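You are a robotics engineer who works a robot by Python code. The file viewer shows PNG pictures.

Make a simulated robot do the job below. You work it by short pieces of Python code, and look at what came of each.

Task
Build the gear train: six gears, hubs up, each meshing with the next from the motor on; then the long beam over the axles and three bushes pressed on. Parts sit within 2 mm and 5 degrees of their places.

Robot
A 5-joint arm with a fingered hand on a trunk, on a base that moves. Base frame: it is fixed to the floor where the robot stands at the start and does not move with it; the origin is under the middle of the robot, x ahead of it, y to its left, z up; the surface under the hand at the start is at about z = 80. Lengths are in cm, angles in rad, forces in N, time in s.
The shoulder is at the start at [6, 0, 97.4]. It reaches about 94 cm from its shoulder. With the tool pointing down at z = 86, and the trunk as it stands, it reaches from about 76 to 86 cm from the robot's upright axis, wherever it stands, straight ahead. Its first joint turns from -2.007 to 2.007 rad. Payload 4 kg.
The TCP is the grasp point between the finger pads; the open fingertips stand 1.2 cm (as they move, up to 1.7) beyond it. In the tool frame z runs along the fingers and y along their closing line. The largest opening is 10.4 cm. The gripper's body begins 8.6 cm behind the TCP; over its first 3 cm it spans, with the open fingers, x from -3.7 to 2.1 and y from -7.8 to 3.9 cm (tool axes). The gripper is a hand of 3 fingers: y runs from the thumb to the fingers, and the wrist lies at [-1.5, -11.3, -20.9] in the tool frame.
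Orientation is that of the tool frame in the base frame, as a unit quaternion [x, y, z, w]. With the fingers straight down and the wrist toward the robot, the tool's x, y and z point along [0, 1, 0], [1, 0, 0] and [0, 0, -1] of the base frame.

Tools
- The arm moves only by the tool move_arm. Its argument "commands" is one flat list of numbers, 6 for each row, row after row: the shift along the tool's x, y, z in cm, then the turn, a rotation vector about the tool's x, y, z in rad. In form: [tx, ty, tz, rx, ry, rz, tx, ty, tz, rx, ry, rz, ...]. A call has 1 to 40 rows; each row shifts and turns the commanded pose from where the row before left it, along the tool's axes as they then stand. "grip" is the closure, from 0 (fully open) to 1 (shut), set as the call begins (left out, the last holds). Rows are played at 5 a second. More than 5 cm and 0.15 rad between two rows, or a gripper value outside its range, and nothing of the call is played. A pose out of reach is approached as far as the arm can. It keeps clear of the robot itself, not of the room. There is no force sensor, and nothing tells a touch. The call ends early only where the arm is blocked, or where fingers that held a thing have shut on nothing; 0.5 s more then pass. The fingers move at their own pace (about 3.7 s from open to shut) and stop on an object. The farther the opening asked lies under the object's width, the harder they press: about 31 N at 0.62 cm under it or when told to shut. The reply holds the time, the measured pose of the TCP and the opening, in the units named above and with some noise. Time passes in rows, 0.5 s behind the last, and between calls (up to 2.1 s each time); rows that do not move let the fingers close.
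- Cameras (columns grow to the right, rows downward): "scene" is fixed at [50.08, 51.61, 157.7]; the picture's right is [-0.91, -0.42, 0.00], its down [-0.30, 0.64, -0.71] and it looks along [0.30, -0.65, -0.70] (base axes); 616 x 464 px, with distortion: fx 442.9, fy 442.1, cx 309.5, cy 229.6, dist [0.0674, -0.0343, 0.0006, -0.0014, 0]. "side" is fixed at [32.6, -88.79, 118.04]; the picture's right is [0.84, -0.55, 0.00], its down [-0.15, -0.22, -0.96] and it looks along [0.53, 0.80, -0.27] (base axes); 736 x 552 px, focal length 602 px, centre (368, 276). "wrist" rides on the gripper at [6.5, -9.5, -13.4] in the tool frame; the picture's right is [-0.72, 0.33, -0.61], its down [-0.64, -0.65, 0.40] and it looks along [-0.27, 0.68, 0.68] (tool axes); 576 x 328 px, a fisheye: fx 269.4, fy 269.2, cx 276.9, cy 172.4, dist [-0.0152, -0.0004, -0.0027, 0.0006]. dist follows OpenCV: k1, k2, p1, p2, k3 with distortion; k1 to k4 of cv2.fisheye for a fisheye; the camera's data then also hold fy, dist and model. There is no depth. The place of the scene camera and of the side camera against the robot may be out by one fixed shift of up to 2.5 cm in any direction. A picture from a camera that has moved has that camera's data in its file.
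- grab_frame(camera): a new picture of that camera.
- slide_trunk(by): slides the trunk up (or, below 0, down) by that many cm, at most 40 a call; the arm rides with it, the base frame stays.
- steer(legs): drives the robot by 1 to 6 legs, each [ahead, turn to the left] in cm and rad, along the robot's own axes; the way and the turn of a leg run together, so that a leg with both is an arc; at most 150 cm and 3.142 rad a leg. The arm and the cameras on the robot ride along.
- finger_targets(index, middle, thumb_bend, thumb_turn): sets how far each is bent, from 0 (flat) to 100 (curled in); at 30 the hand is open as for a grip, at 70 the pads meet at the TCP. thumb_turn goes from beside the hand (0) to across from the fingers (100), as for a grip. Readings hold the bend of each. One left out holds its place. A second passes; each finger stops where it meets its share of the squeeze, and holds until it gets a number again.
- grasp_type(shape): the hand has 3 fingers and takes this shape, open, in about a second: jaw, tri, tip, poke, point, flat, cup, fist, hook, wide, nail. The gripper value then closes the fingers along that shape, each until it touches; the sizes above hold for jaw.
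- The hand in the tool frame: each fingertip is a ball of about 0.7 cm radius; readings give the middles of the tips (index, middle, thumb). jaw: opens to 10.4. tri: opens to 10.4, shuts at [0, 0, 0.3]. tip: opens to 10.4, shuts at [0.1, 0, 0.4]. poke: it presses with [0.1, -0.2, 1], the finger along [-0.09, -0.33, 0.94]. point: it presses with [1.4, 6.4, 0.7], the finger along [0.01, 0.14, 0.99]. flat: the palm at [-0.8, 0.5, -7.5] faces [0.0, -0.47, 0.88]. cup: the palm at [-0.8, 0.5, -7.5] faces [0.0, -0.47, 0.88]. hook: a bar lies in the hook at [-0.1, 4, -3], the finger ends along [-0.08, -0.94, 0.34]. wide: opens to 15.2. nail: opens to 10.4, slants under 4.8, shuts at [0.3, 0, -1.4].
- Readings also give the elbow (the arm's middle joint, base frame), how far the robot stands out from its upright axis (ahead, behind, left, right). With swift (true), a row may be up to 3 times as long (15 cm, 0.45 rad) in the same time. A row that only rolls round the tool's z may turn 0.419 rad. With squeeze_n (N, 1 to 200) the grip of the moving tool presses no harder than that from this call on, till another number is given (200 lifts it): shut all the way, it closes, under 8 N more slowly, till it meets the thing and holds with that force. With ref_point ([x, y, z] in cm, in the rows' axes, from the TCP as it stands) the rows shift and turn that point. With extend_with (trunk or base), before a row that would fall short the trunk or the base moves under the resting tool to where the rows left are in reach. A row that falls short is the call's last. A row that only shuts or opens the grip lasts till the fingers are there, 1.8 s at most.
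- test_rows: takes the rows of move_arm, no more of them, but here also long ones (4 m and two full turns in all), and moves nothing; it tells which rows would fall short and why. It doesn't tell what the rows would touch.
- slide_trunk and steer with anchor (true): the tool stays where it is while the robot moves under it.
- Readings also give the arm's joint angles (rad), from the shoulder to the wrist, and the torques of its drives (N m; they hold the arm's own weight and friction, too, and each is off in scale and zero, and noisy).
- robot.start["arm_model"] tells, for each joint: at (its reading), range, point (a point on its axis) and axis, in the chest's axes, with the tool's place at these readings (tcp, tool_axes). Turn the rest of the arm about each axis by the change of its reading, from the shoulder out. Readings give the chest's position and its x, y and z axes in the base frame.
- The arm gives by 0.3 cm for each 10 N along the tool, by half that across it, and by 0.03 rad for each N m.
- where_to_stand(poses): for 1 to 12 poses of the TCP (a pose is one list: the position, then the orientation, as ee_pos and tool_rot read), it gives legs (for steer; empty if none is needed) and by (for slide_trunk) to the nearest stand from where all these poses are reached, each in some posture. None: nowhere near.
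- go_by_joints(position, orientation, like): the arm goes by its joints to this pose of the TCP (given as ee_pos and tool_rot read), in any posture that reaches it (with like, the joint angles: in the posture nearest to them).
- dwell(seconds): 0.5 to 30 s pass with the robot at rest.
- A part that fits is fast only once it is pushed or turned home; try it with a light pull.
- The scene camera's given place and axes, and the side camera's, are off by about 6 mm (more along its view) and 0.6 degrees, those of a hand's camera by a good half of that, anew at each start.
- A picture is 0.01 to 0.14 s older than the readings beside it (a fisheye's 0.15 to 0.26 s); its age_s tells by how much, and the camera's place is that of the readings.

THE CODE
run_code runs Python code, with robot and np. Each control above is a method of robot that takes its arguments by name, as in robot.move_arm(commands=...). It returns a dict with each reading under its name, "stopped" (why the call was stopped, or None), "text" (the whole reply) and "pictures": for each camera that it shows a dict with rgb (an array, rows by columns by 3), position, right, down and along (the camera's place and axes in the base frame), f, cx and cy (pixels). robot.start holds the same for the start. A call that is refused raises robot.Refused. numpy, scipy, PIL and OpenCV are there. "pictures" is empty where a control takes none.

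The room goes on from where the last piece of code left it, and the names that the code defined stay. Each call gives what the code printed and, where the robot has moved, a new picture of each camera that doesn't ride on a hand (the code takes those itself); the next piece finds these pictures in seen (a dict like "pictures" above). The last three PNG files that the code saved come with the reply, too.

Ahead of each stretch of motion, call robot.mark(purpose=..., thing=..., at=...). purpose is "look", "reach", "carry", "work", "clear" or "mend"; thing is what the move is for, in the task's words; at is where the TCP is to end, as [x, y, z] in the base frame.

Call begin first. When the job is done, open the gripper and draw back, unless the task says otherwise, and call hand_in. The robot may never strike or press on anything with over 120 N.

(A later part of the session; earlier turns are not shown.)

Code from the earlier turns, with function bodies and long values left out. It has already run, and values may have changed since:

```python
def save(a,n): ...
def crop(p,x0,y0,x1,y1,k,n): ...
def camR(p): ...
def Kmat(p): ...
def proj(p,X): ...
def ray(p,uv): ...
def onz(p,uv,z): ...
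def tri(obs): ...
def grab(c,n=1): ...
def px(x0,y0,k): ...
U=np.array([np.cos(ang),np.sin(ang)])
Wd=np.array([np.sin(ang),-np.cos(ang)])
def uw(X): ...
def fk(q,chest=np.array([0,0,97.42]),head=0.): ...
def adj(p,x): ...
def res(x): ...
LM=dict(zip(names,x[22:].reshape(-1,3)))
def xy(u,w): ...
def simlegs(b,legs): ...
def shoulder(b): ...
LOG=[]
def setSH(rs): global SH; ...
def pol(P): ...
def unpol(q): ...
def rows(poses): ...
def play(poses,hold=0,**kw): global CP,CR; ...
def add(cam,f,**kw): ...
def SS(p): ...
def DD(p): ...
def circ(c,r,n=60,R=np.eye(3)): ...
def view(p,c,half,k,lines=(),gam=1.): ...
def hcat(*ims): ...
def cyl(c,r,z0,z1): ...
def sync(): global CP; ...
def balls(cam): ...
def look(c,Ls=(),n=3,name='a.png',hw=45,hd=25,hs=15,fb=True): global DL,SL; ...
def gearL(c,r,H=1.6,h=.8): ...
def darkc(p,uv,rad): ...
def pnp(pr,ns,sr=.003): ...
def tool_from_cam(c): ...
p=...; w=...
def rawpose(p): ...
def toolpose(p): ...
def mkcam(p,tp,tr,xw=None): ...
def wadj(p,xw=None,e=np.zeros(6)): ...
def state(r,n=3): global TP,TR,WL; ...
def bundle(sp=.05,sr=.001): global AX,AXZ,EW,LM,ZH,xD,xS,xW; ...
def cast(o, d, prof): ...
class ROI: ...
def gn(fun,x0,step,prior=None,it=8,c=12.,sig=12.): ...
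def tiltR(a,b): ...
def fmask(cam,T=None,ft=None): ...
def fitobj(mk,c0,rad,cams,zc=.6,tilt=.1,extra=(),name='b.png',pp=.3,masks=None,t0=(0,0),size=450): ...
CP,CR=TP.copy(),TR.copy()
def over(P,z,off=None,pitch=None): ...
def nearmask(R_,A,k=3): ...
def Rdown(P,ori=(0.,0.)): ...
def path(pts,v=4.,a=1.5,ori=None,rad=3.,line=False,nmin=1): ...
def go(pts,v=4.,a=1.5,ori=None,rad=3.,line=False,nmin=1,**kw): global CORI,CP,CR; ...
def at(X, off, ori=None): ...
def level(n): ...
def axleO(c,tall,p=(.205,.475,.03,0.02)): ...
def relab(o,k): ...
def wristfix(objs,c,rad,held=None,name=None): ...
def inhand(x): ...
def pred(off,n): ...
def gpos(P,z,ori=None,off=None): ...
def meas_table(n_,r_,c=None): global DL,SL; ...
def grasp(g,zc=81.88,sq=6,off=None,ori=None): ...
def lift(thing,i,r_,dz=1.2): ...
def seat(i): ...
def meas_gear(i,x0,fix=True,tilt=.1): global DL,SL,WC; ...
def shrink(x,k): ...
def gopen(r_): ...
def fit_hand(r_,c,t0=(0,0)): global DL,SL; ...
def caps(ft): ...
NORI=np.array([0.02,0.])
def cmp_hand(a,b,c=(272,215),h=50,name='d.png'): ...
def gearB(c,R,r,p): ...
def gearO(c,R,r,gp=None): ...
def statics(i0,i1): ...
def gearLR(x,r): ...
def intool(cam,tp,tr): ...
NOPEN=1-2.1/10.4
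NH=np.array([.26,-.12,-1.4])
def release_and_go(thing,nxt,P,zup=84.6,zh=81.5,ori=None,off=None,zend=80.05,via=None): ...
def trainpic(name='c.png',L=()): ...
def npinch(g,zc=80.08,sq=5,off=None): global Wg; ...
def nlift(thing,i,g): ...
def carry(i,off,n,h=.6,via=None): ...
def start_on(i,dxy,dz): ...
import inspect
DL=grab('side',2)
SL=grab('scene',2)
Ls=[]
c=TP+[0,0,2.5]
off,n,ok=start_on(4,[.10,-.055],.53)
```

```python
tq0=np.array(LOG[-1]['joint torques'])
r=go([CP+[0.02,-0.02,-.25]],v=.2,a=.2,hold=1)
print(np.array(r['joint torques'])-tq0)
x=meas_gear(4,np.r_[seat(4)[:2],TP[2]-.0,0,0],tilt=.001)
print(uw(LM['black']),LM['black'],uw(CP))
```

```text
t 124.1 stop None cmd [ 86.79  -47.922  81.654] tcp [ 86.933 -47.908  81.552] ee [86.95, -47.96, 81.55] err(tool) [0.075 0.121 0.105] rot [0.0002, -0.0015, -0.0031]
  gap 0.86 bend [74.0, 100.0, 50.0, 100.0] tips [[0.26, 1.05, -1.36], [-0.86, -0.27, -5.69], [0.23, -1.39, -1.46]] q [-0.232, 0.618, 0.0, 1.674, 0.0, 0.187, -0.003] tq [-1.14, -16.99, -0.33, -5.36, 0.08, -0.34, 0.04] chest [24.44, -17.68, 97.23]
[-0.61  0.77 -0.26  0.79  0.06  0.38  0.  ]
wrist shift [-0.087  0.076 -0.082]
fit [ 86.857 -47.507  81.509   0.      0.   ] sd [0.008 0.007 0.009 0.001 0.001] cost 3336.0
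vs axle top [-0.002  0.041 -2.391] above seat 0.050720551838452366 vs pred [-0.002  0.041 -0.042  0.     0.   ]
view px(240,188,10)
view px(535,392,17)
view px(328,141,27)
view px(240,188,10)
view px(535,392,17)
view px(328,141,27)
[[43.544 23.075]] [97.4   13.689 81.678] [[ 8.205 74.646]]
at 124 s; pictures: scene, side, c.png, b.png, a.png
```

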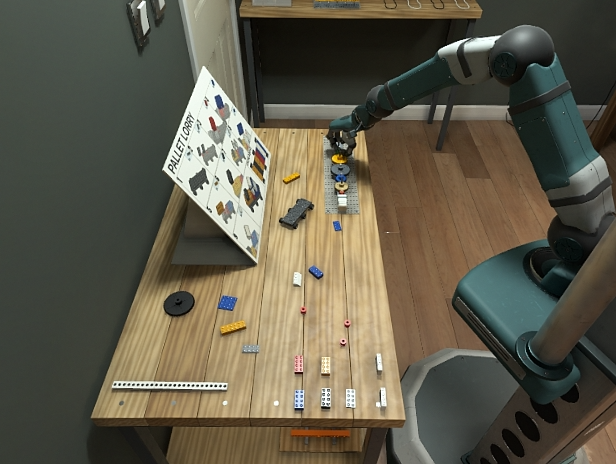

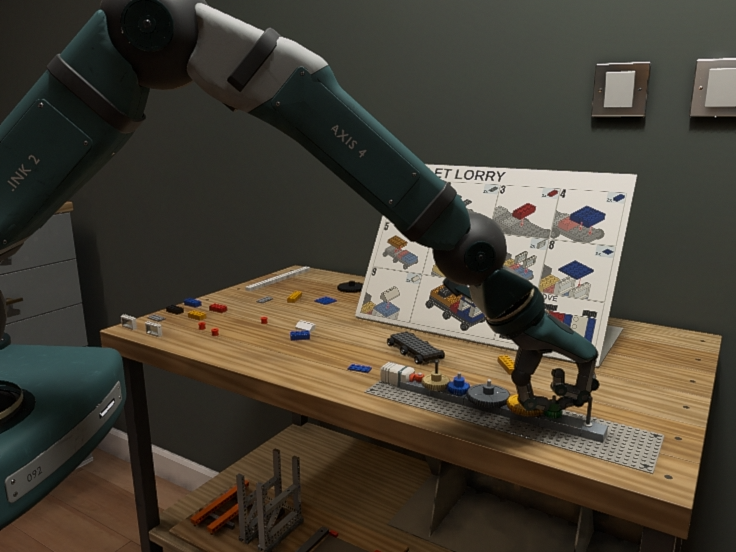

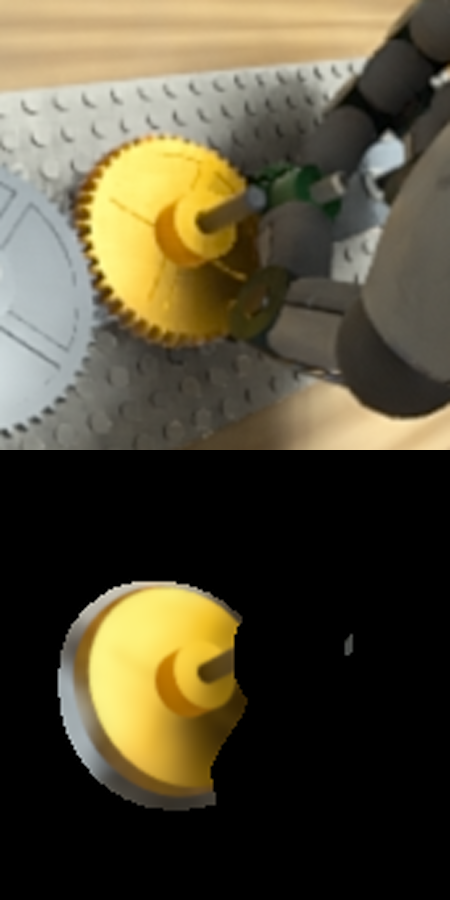

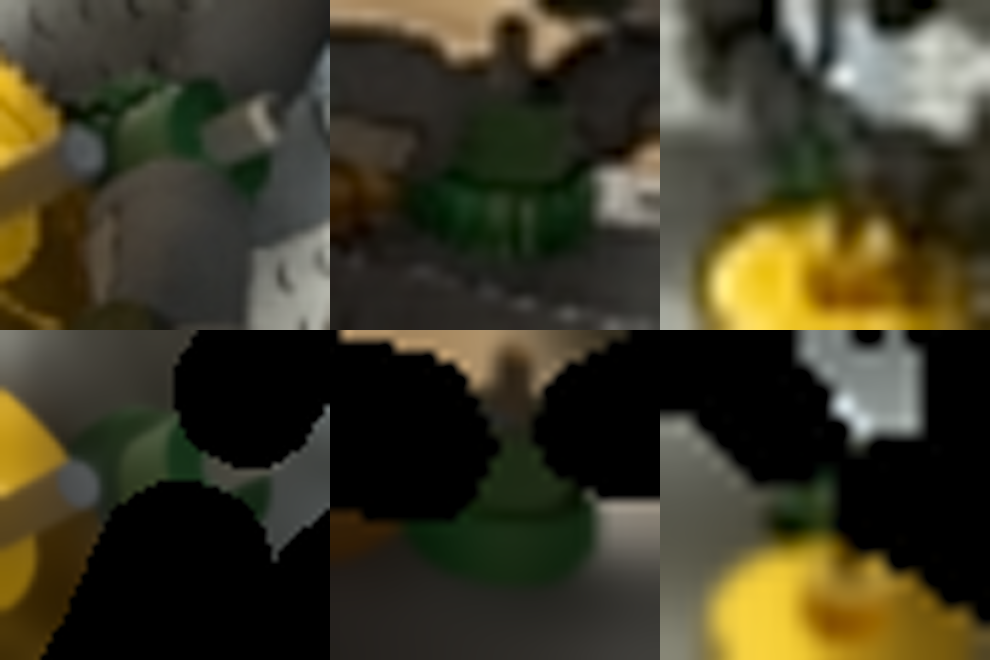

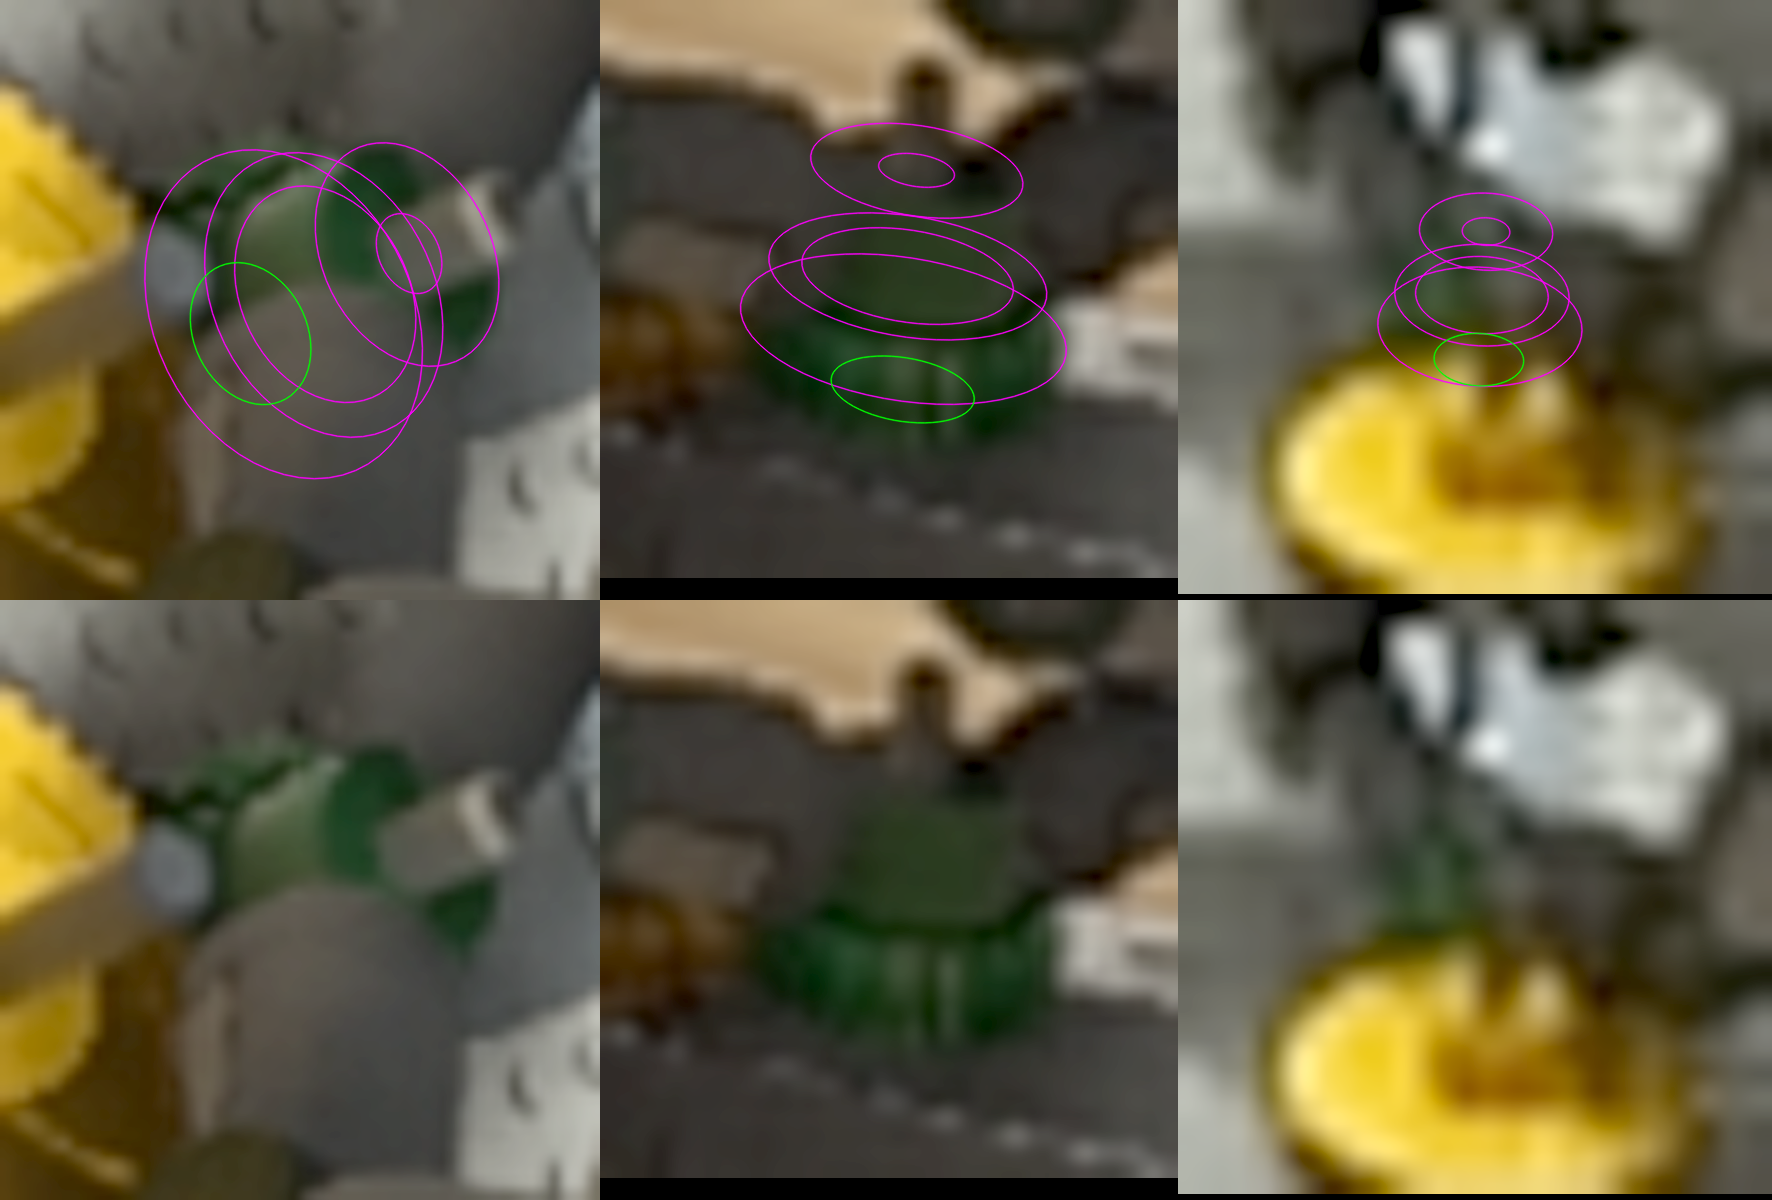

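```python
NPL=5
def bez(P0,P1,P2,z0,z1,n=9):
    out=[]
    for t in np.linspace(0,1,n):
        p=(1-t)**2*np.array(P0)+2*t*(1-t)*np.array(P1)+t*t*np.array(P2); out.append(np.r_[np.ravel(xy(*p))[:2],z0+(z1-z0)*t])
    return out
robot.mark(purpose='clear',thing='fifth gear (green)',at=[CP[0],CP[1],85.0])
r=play(path([[CP[0],CP[1],85.0]],v=1.2,a=.22),grip=NOPEN,squeeze_n=20)
if not r['stopped']:
    T=gpos(LM['black'],81.6,NORI,NH)
    robot.mark(purpose='reach',thing='sixth gear (black)',at=gpos(LM['black'],80.1,NORI,NH).tolist())
    go([CP+np.r_[-1.5*Wd,1.8]]+bez((8.8,58),(9.5,23.2),(36,23.2),86.9,85.)+[T+np.r_[-U,2.8],T],v=3.5,a=1.2,rad=2.5,ori=NORI,hold=2,line=True)
    g=meas_table('black',3.0); trainpic()
```

```text
t 125.9 stop None cmd [ 86.79  -47.922  85.   ] tcp [ 86.806 -47.837  84.806] ee [86.78, -47.89, 84.84] err(tool) [ 0.084 -0.025  0.193] rot [0.0008, -0.0014, -0.0041]
  gap 2.2 bend [72.0, 93.0, 50.0, 100.0] tips [[0.2, 1.84, -1.45], [-0.88, -0.38, -4.86], [0.33, -1.77, -1.5]] q [-0.232, 0.564, 0.0, 1.658, 0.0, 0.258, -0.003] tq [-0.32, -17.89, -0.07, -7.15, 0.04, -0.62, 0.02] chest [24.46, -17.67, 97.23]
t 131.4 stop None cmd [97.647 13.52  81.6  ] tcp [97.453 13.78  81.502] ee [97.45, 13.74, 81.51] err(tool) [ 0.318 -0.062  0.097] rot [-0.002, -0.0002, -0.0031]
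  gap 2.2 bend [72.0, 93.0, 50.0, 100.0] tips [[0.2, 1.84, -1.45], [-0.88, -0.38, -4.86], [0.33, -1.77, -1.5]] q [-1.14, 1.019, 0.0, 0.934, 0.0, 0.522, 0.0] tq [-0.3, -23.62, -0.15, -7.32, 0.02, -0.81, 0.03] chest [24.46, -17.66, 97.23]
fit [97.233 13.845 80.018  0.002  0.006] sd [0.003 0.003 0.002 0.001 0.001] cost 3245.2
moved by [-0.167  0.157 -0.002] hub in tool [ 0.156 -0.178  0.396]
view px(203,166,5)
view px(325,259,12)
view px(163,287,20)
view px(392,352,8)
view px(392,352,8)
at 131 s; pictures: scene, side, b.png, a.png, c.png
```

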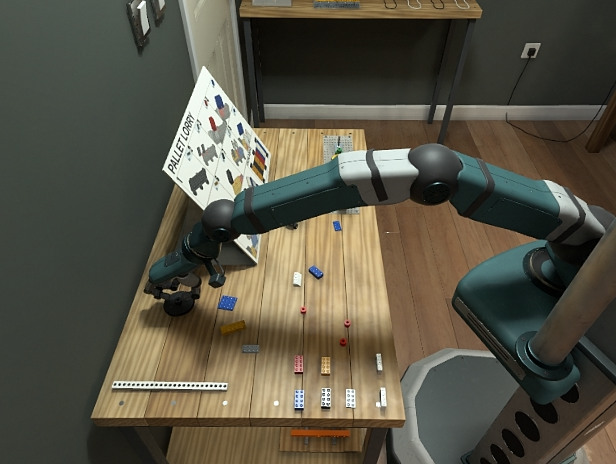

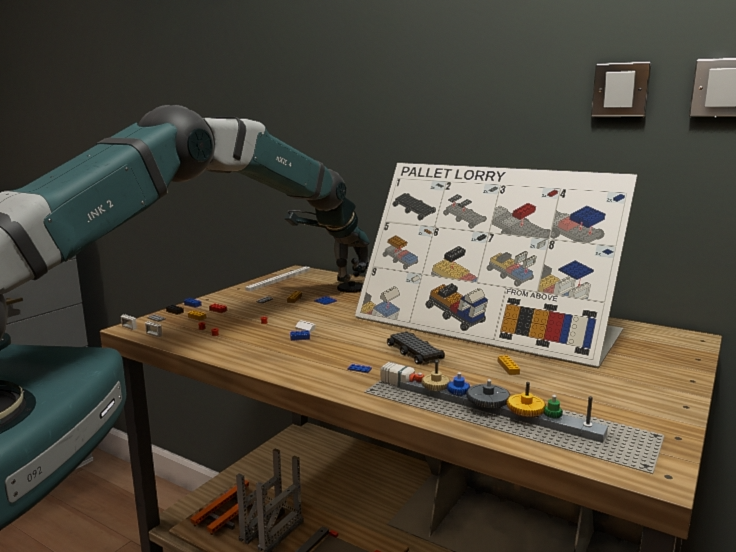

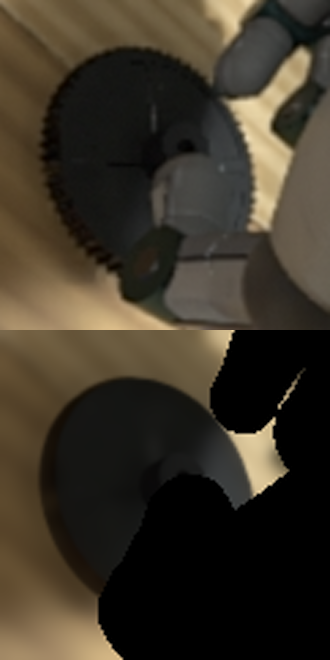

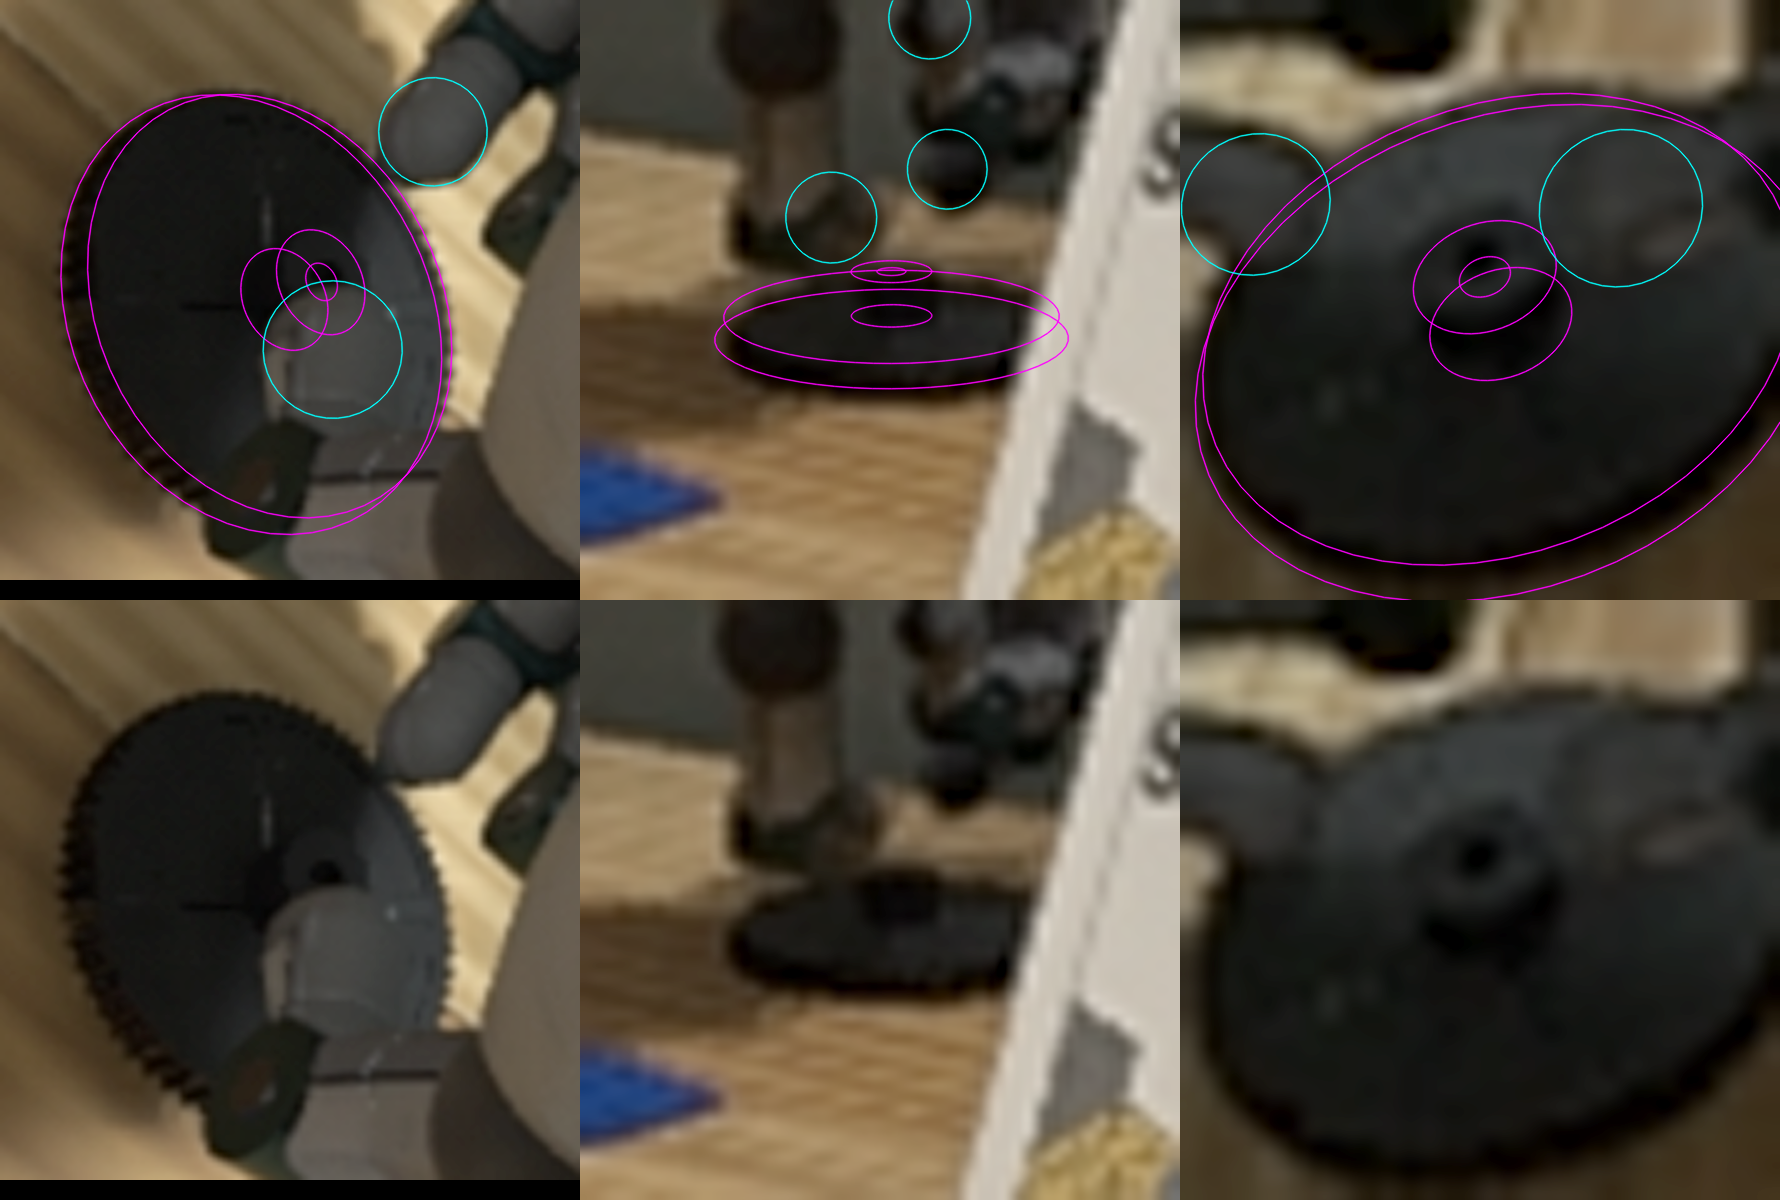

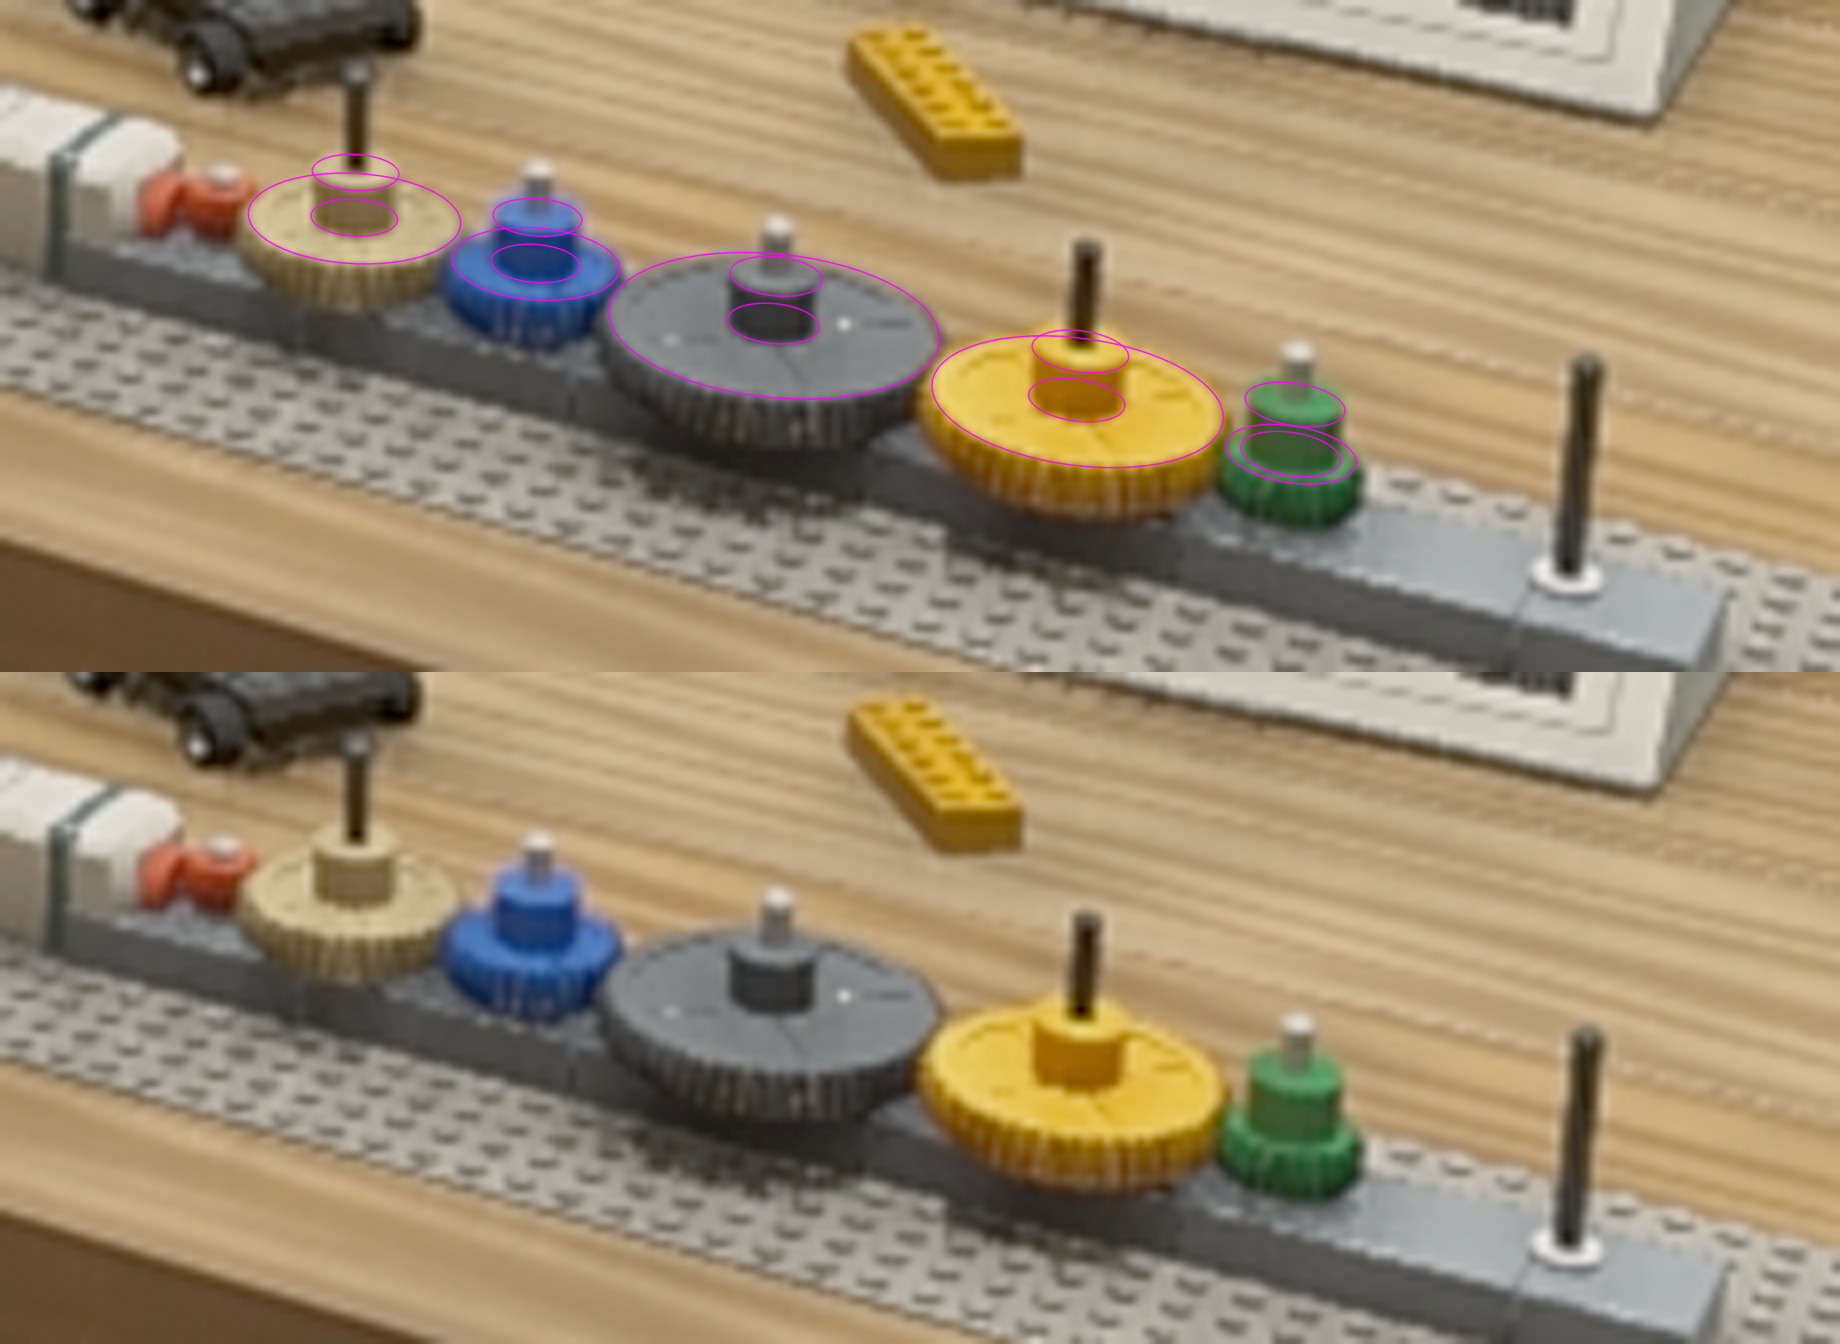

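```python
T=gpos(g,80.3,NORI,NH); T[:2]+=.7*(CP-TP)[:2]
go([T],v=.5,a=.3,hold=1)
g=meas_table('black',3.0,g)
```

```text
t 132.6 stop None cmd [97.616 13.496 80.3  ] tcp [97.679 13.679 80.175] ee [97.71, 13.69, 80.18] err(tool) [0.137 0.135 0.128] rot [-0.0023, -0.0018, -0.0018]
  gap 2.2 bend [72.0, 93.0, 50.0, 100.0] tips [[0.2, 1.84, -1.45], [-0.88, -0.38, -4.86], [0.33, -1.77, -1.5]] q [-1.136, 1.038, 0.0, 0.939, 0.0, 0.496, -0.002] tq [0.02, -22.13, -0.25, -7.5, 0.04, -0.57, 0.0] chest [24.46, -17.66, 97.23]
fit [97.266 13.966 80.019 -0.    -0.004] sd [0.005 0.004 0.002 0.001 0.001] cost 1840.6
moved by [0.034 0.12  0.001] hub in tool [ 0.44  -0.253  0.394]
view px(212,159,5)
view px(325,259,12)
view px(163,288,20)
at 133 s; pictures: scene, side, b.png, a.png
```

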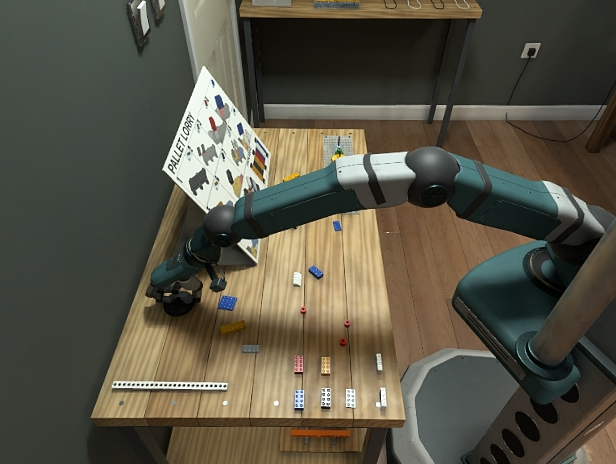

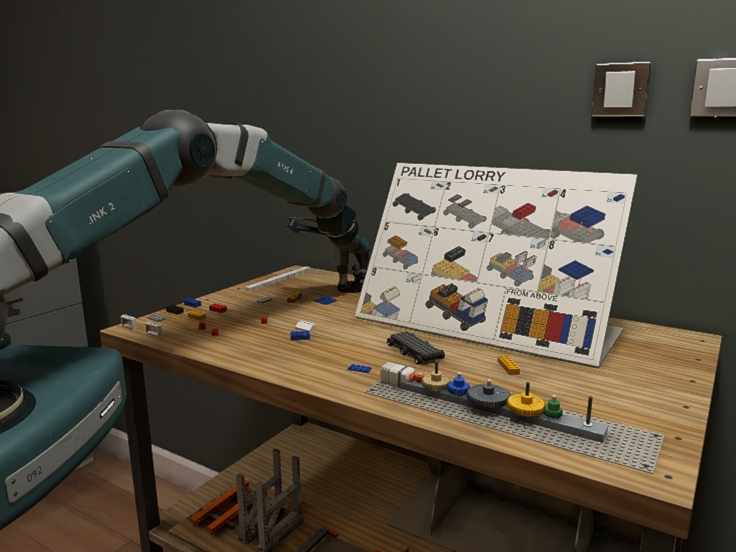

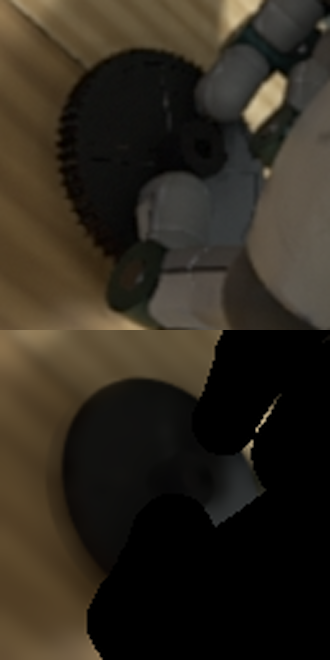

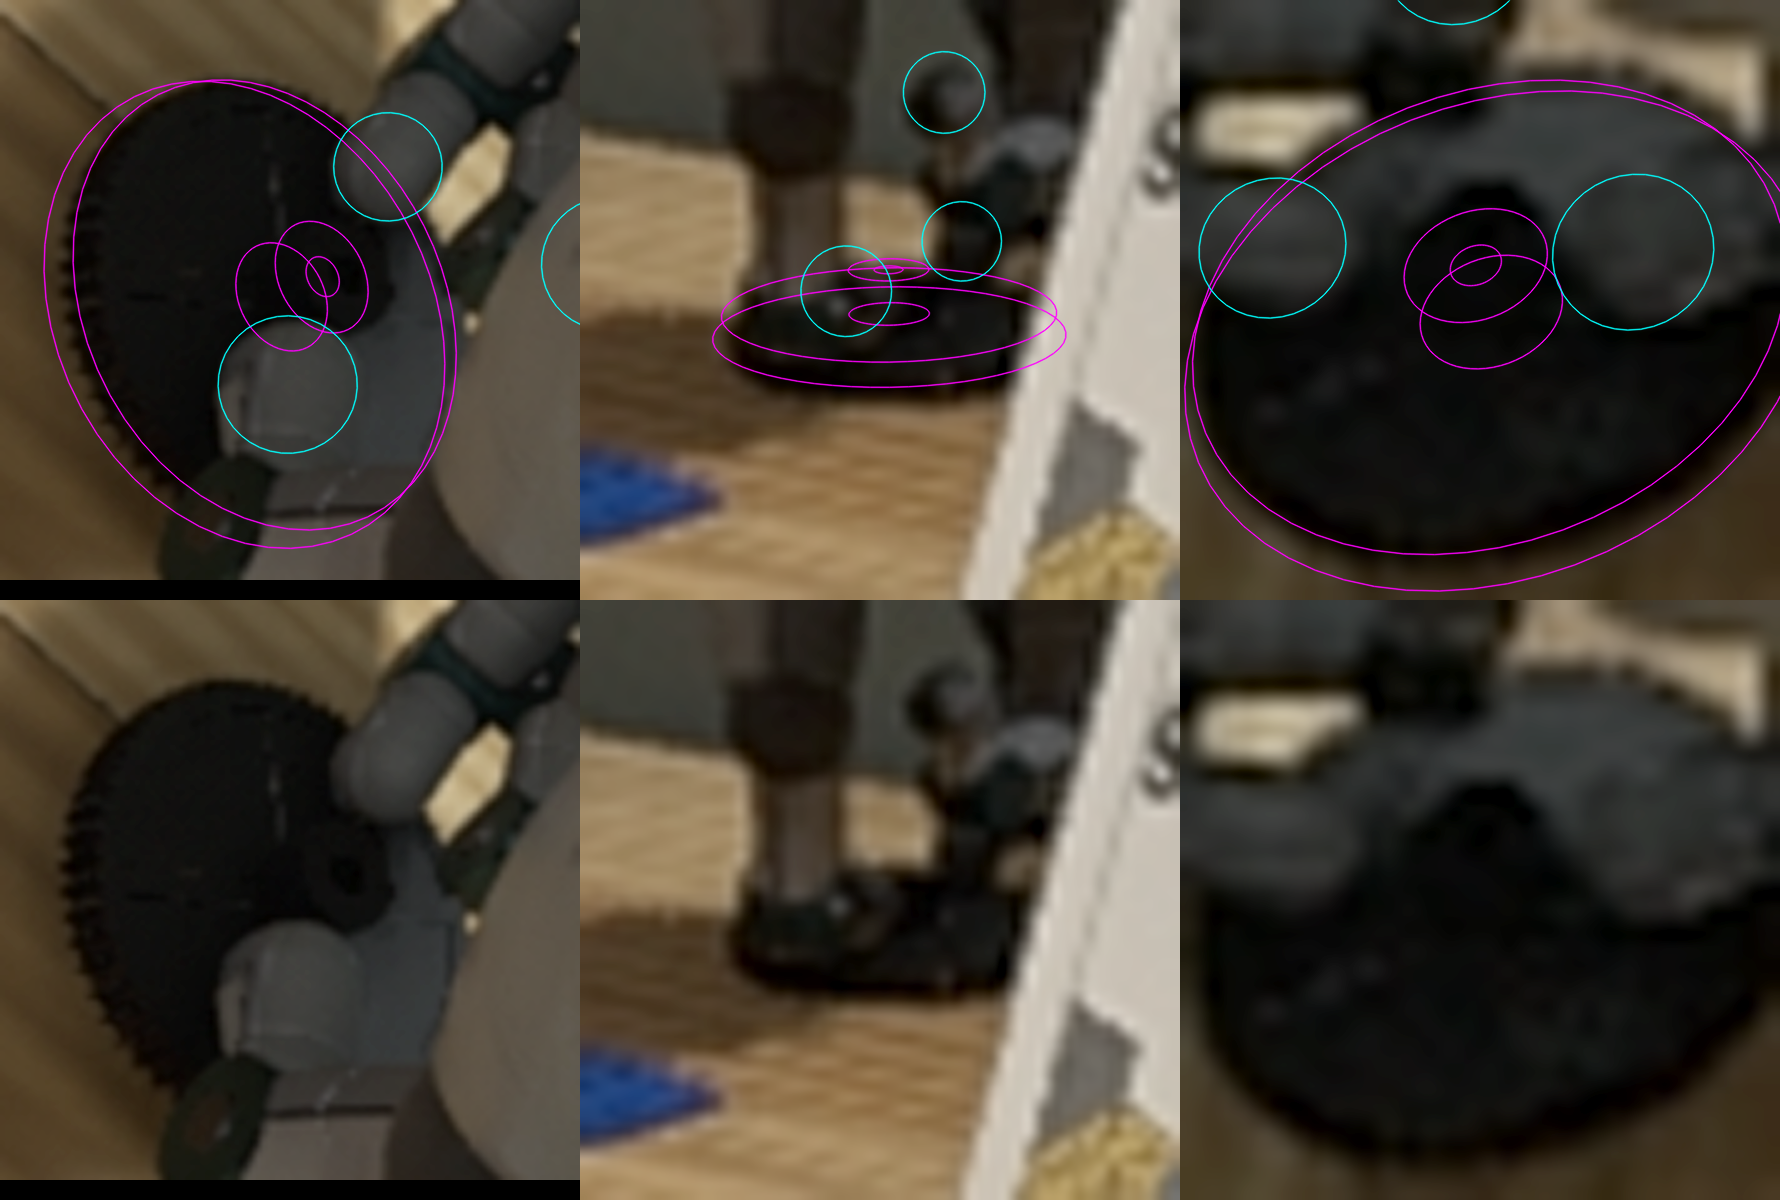

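```python
WL=grab('wrist',3); w=wadj(WL)
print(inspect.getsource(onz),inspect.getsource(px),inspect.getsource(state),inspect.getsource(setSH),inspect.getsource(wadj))
p=px(212,159,5)(345,275); c=onz(w,p,81.62); print(c)
g=meas_table('black',3.0,np.r_[np.ravel(c)[:2],80.02])
```

```text
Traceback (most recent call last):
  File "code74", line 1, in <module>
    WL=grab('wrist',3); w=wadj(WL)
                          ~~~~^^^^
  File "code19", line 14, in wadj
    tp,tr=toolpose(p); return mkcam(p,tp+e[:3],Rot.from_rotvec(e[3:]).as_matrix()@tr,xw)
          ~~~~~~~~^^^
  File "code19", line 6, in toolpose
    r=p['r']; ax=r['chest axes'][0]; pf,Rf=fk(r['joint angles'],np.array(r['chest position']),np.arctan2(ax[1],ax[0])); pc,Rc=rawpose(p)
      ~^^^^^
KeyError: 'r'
at 133 s; pictures: none, as the robot has not moved
```

```python
WL['r']=LOG[-1]; w=wadj(WL)
p=px(212,159,5)(345,275); c=onz(w,p,81.62); print(c, TR.T@(c[0]-TP))
g=meas_table('black',3.0,np.r_[np.ravel(c)[:2],80.02])
```

```text
[[97.592 13.821 81.62 ]] [ 0.163  0.017 -1.446]
fit [97.525 13.831 80.019  0.001  0.002] sd [0.004 0.004 0.002 0.001 0.001] cost 1564.0
moved by [-0.067  0.01  -0.001] hub in tool [ 0.205 -0.08   0.398]
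view px(216,159,5)
view px(327,259,12)
view px(162,287,20)
at 133 s; pictures: b.png, a.png
```

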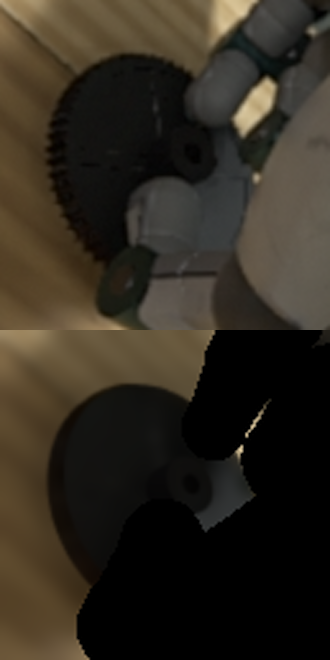

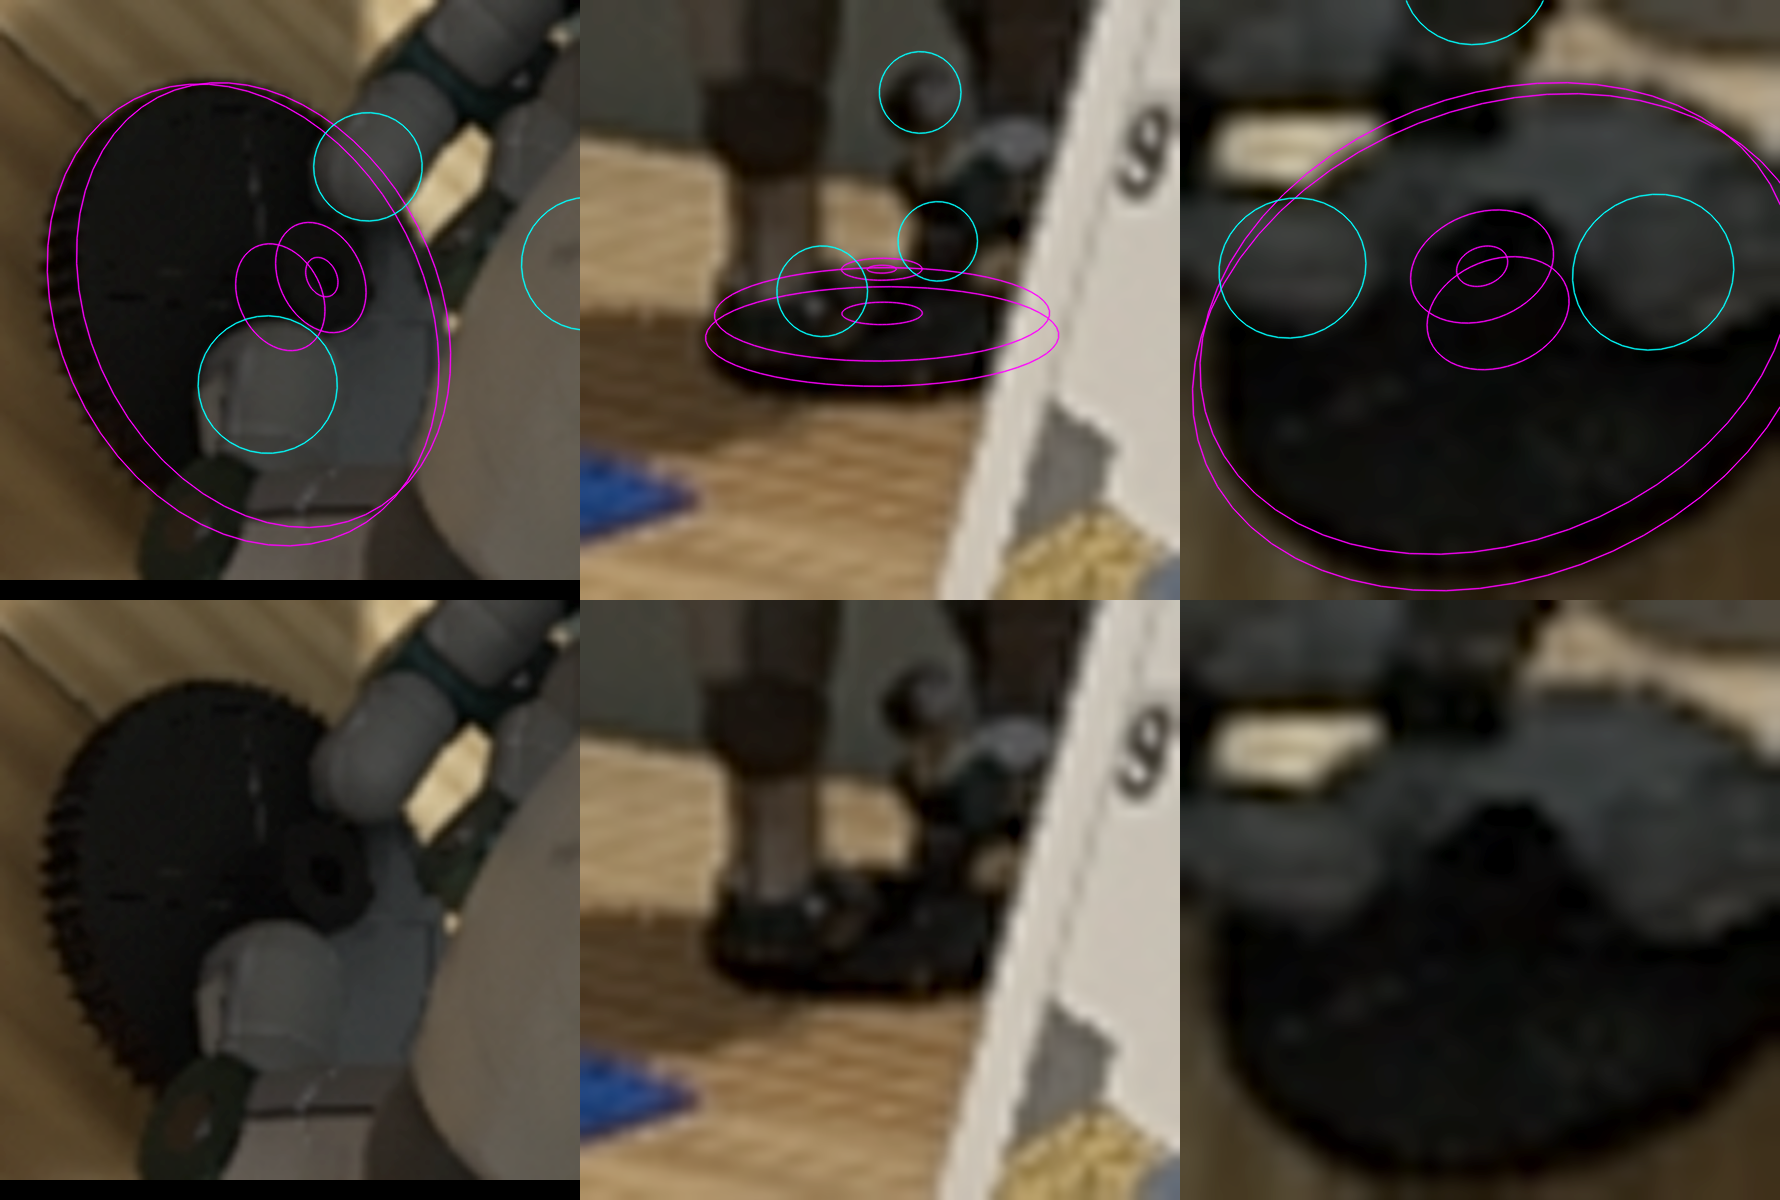

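```python
T=CP+CR@np.array([-.06,.04,0]); T[2]=80.05
go([T],v=.3,a=.3)
r=play([],hold=3,grip=1.0,squeeze_n=5); Wg=WL
if .7<r['finger_gap']<1.1: off,n=nlift('sixth gear (black)',5,g)
```

```text
t 133.1 stop None cmd [97.678 13.459 80.05 ] tcp [97.68  13.688 80.131] ee [97.71, 13.7, 80.14] err(tool) [ 0.205  0.103 -0.079] rot [-0.0023, -0.0017, -0.0026]
  gap 2.19 bend [72.0, 93.0, 50.0, 100.0] tips [[0.2, 1.84, -1.45], [-0.88, -0.38, -4.86], [0.33, -1.77, -1.5]] q [-1.136, 1.04, 0.0, 0.937, 0.0, 0.496, -0.002] tq [-0.09, -20.02, -0.25, -6.39, 0.04, -0.51, -0.01] chest [24.44, -17.67, 97.23]
t 134.9 stop None cmd [97.678 13.459 80.05 ] tcp [97.62  13.689 80.077] ee [97.61, 13.68, 80.1] err(tool) [ 0.232  0.05  -0.026] rot [-0.0036, -0.0005, -0.0021]
  gap 0.9 bend [74.0, 98.0, 50.0, 100.0] tips [[0.3, 1.0, -1.43], [-0.76, -0.42, -5.4], [0.26, -1.39, -1.49]] q [-1.136, 1.04, 0.0, 0.937, 0.0, 0.494, -0.002] tq [-0.29, -20.48, -0.16, -6.11, 0.05, -0.42, 0.0] chest [24.43, -17.68, 97.23]
fit [97.351 13.953 80.019  0.001  0.001] sd [0.004 0.004 0.002 0.    0.   ] cost 2067.5
in tool [ 0.356 -0.127  0.055] [-0.001  0.024 -1.   ]
t 136.1 stop None cmd [97.678 13.459 81.55 ] tcp [97.779 13.533 81.456] ee [97.79, 13.47, 81.52] err(tool) [0.022 0.121 0.096] rot [-0.0025, -0.0013, -0.0032]
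  gap 0.95 bend [74.0, 98.0, 50.0, 100.0] tips [[0.3, 1.0, -1.43], [-0.82, -0.29, -5.45], [0.26, -1.39, -1.49]] q [-1.136, 1.025, 0.0, 0.929, 0.0, 0.52, -0.003] tq [-0.31, -23.81, -0.12, -8.02, 0.04, -0.65, 0.03] chest [24.47, -17.65, 97.23]
view px(222,165,6)
view px(222,165,6)
at 136 s; pictures: scene, side, b.png, d.png
```

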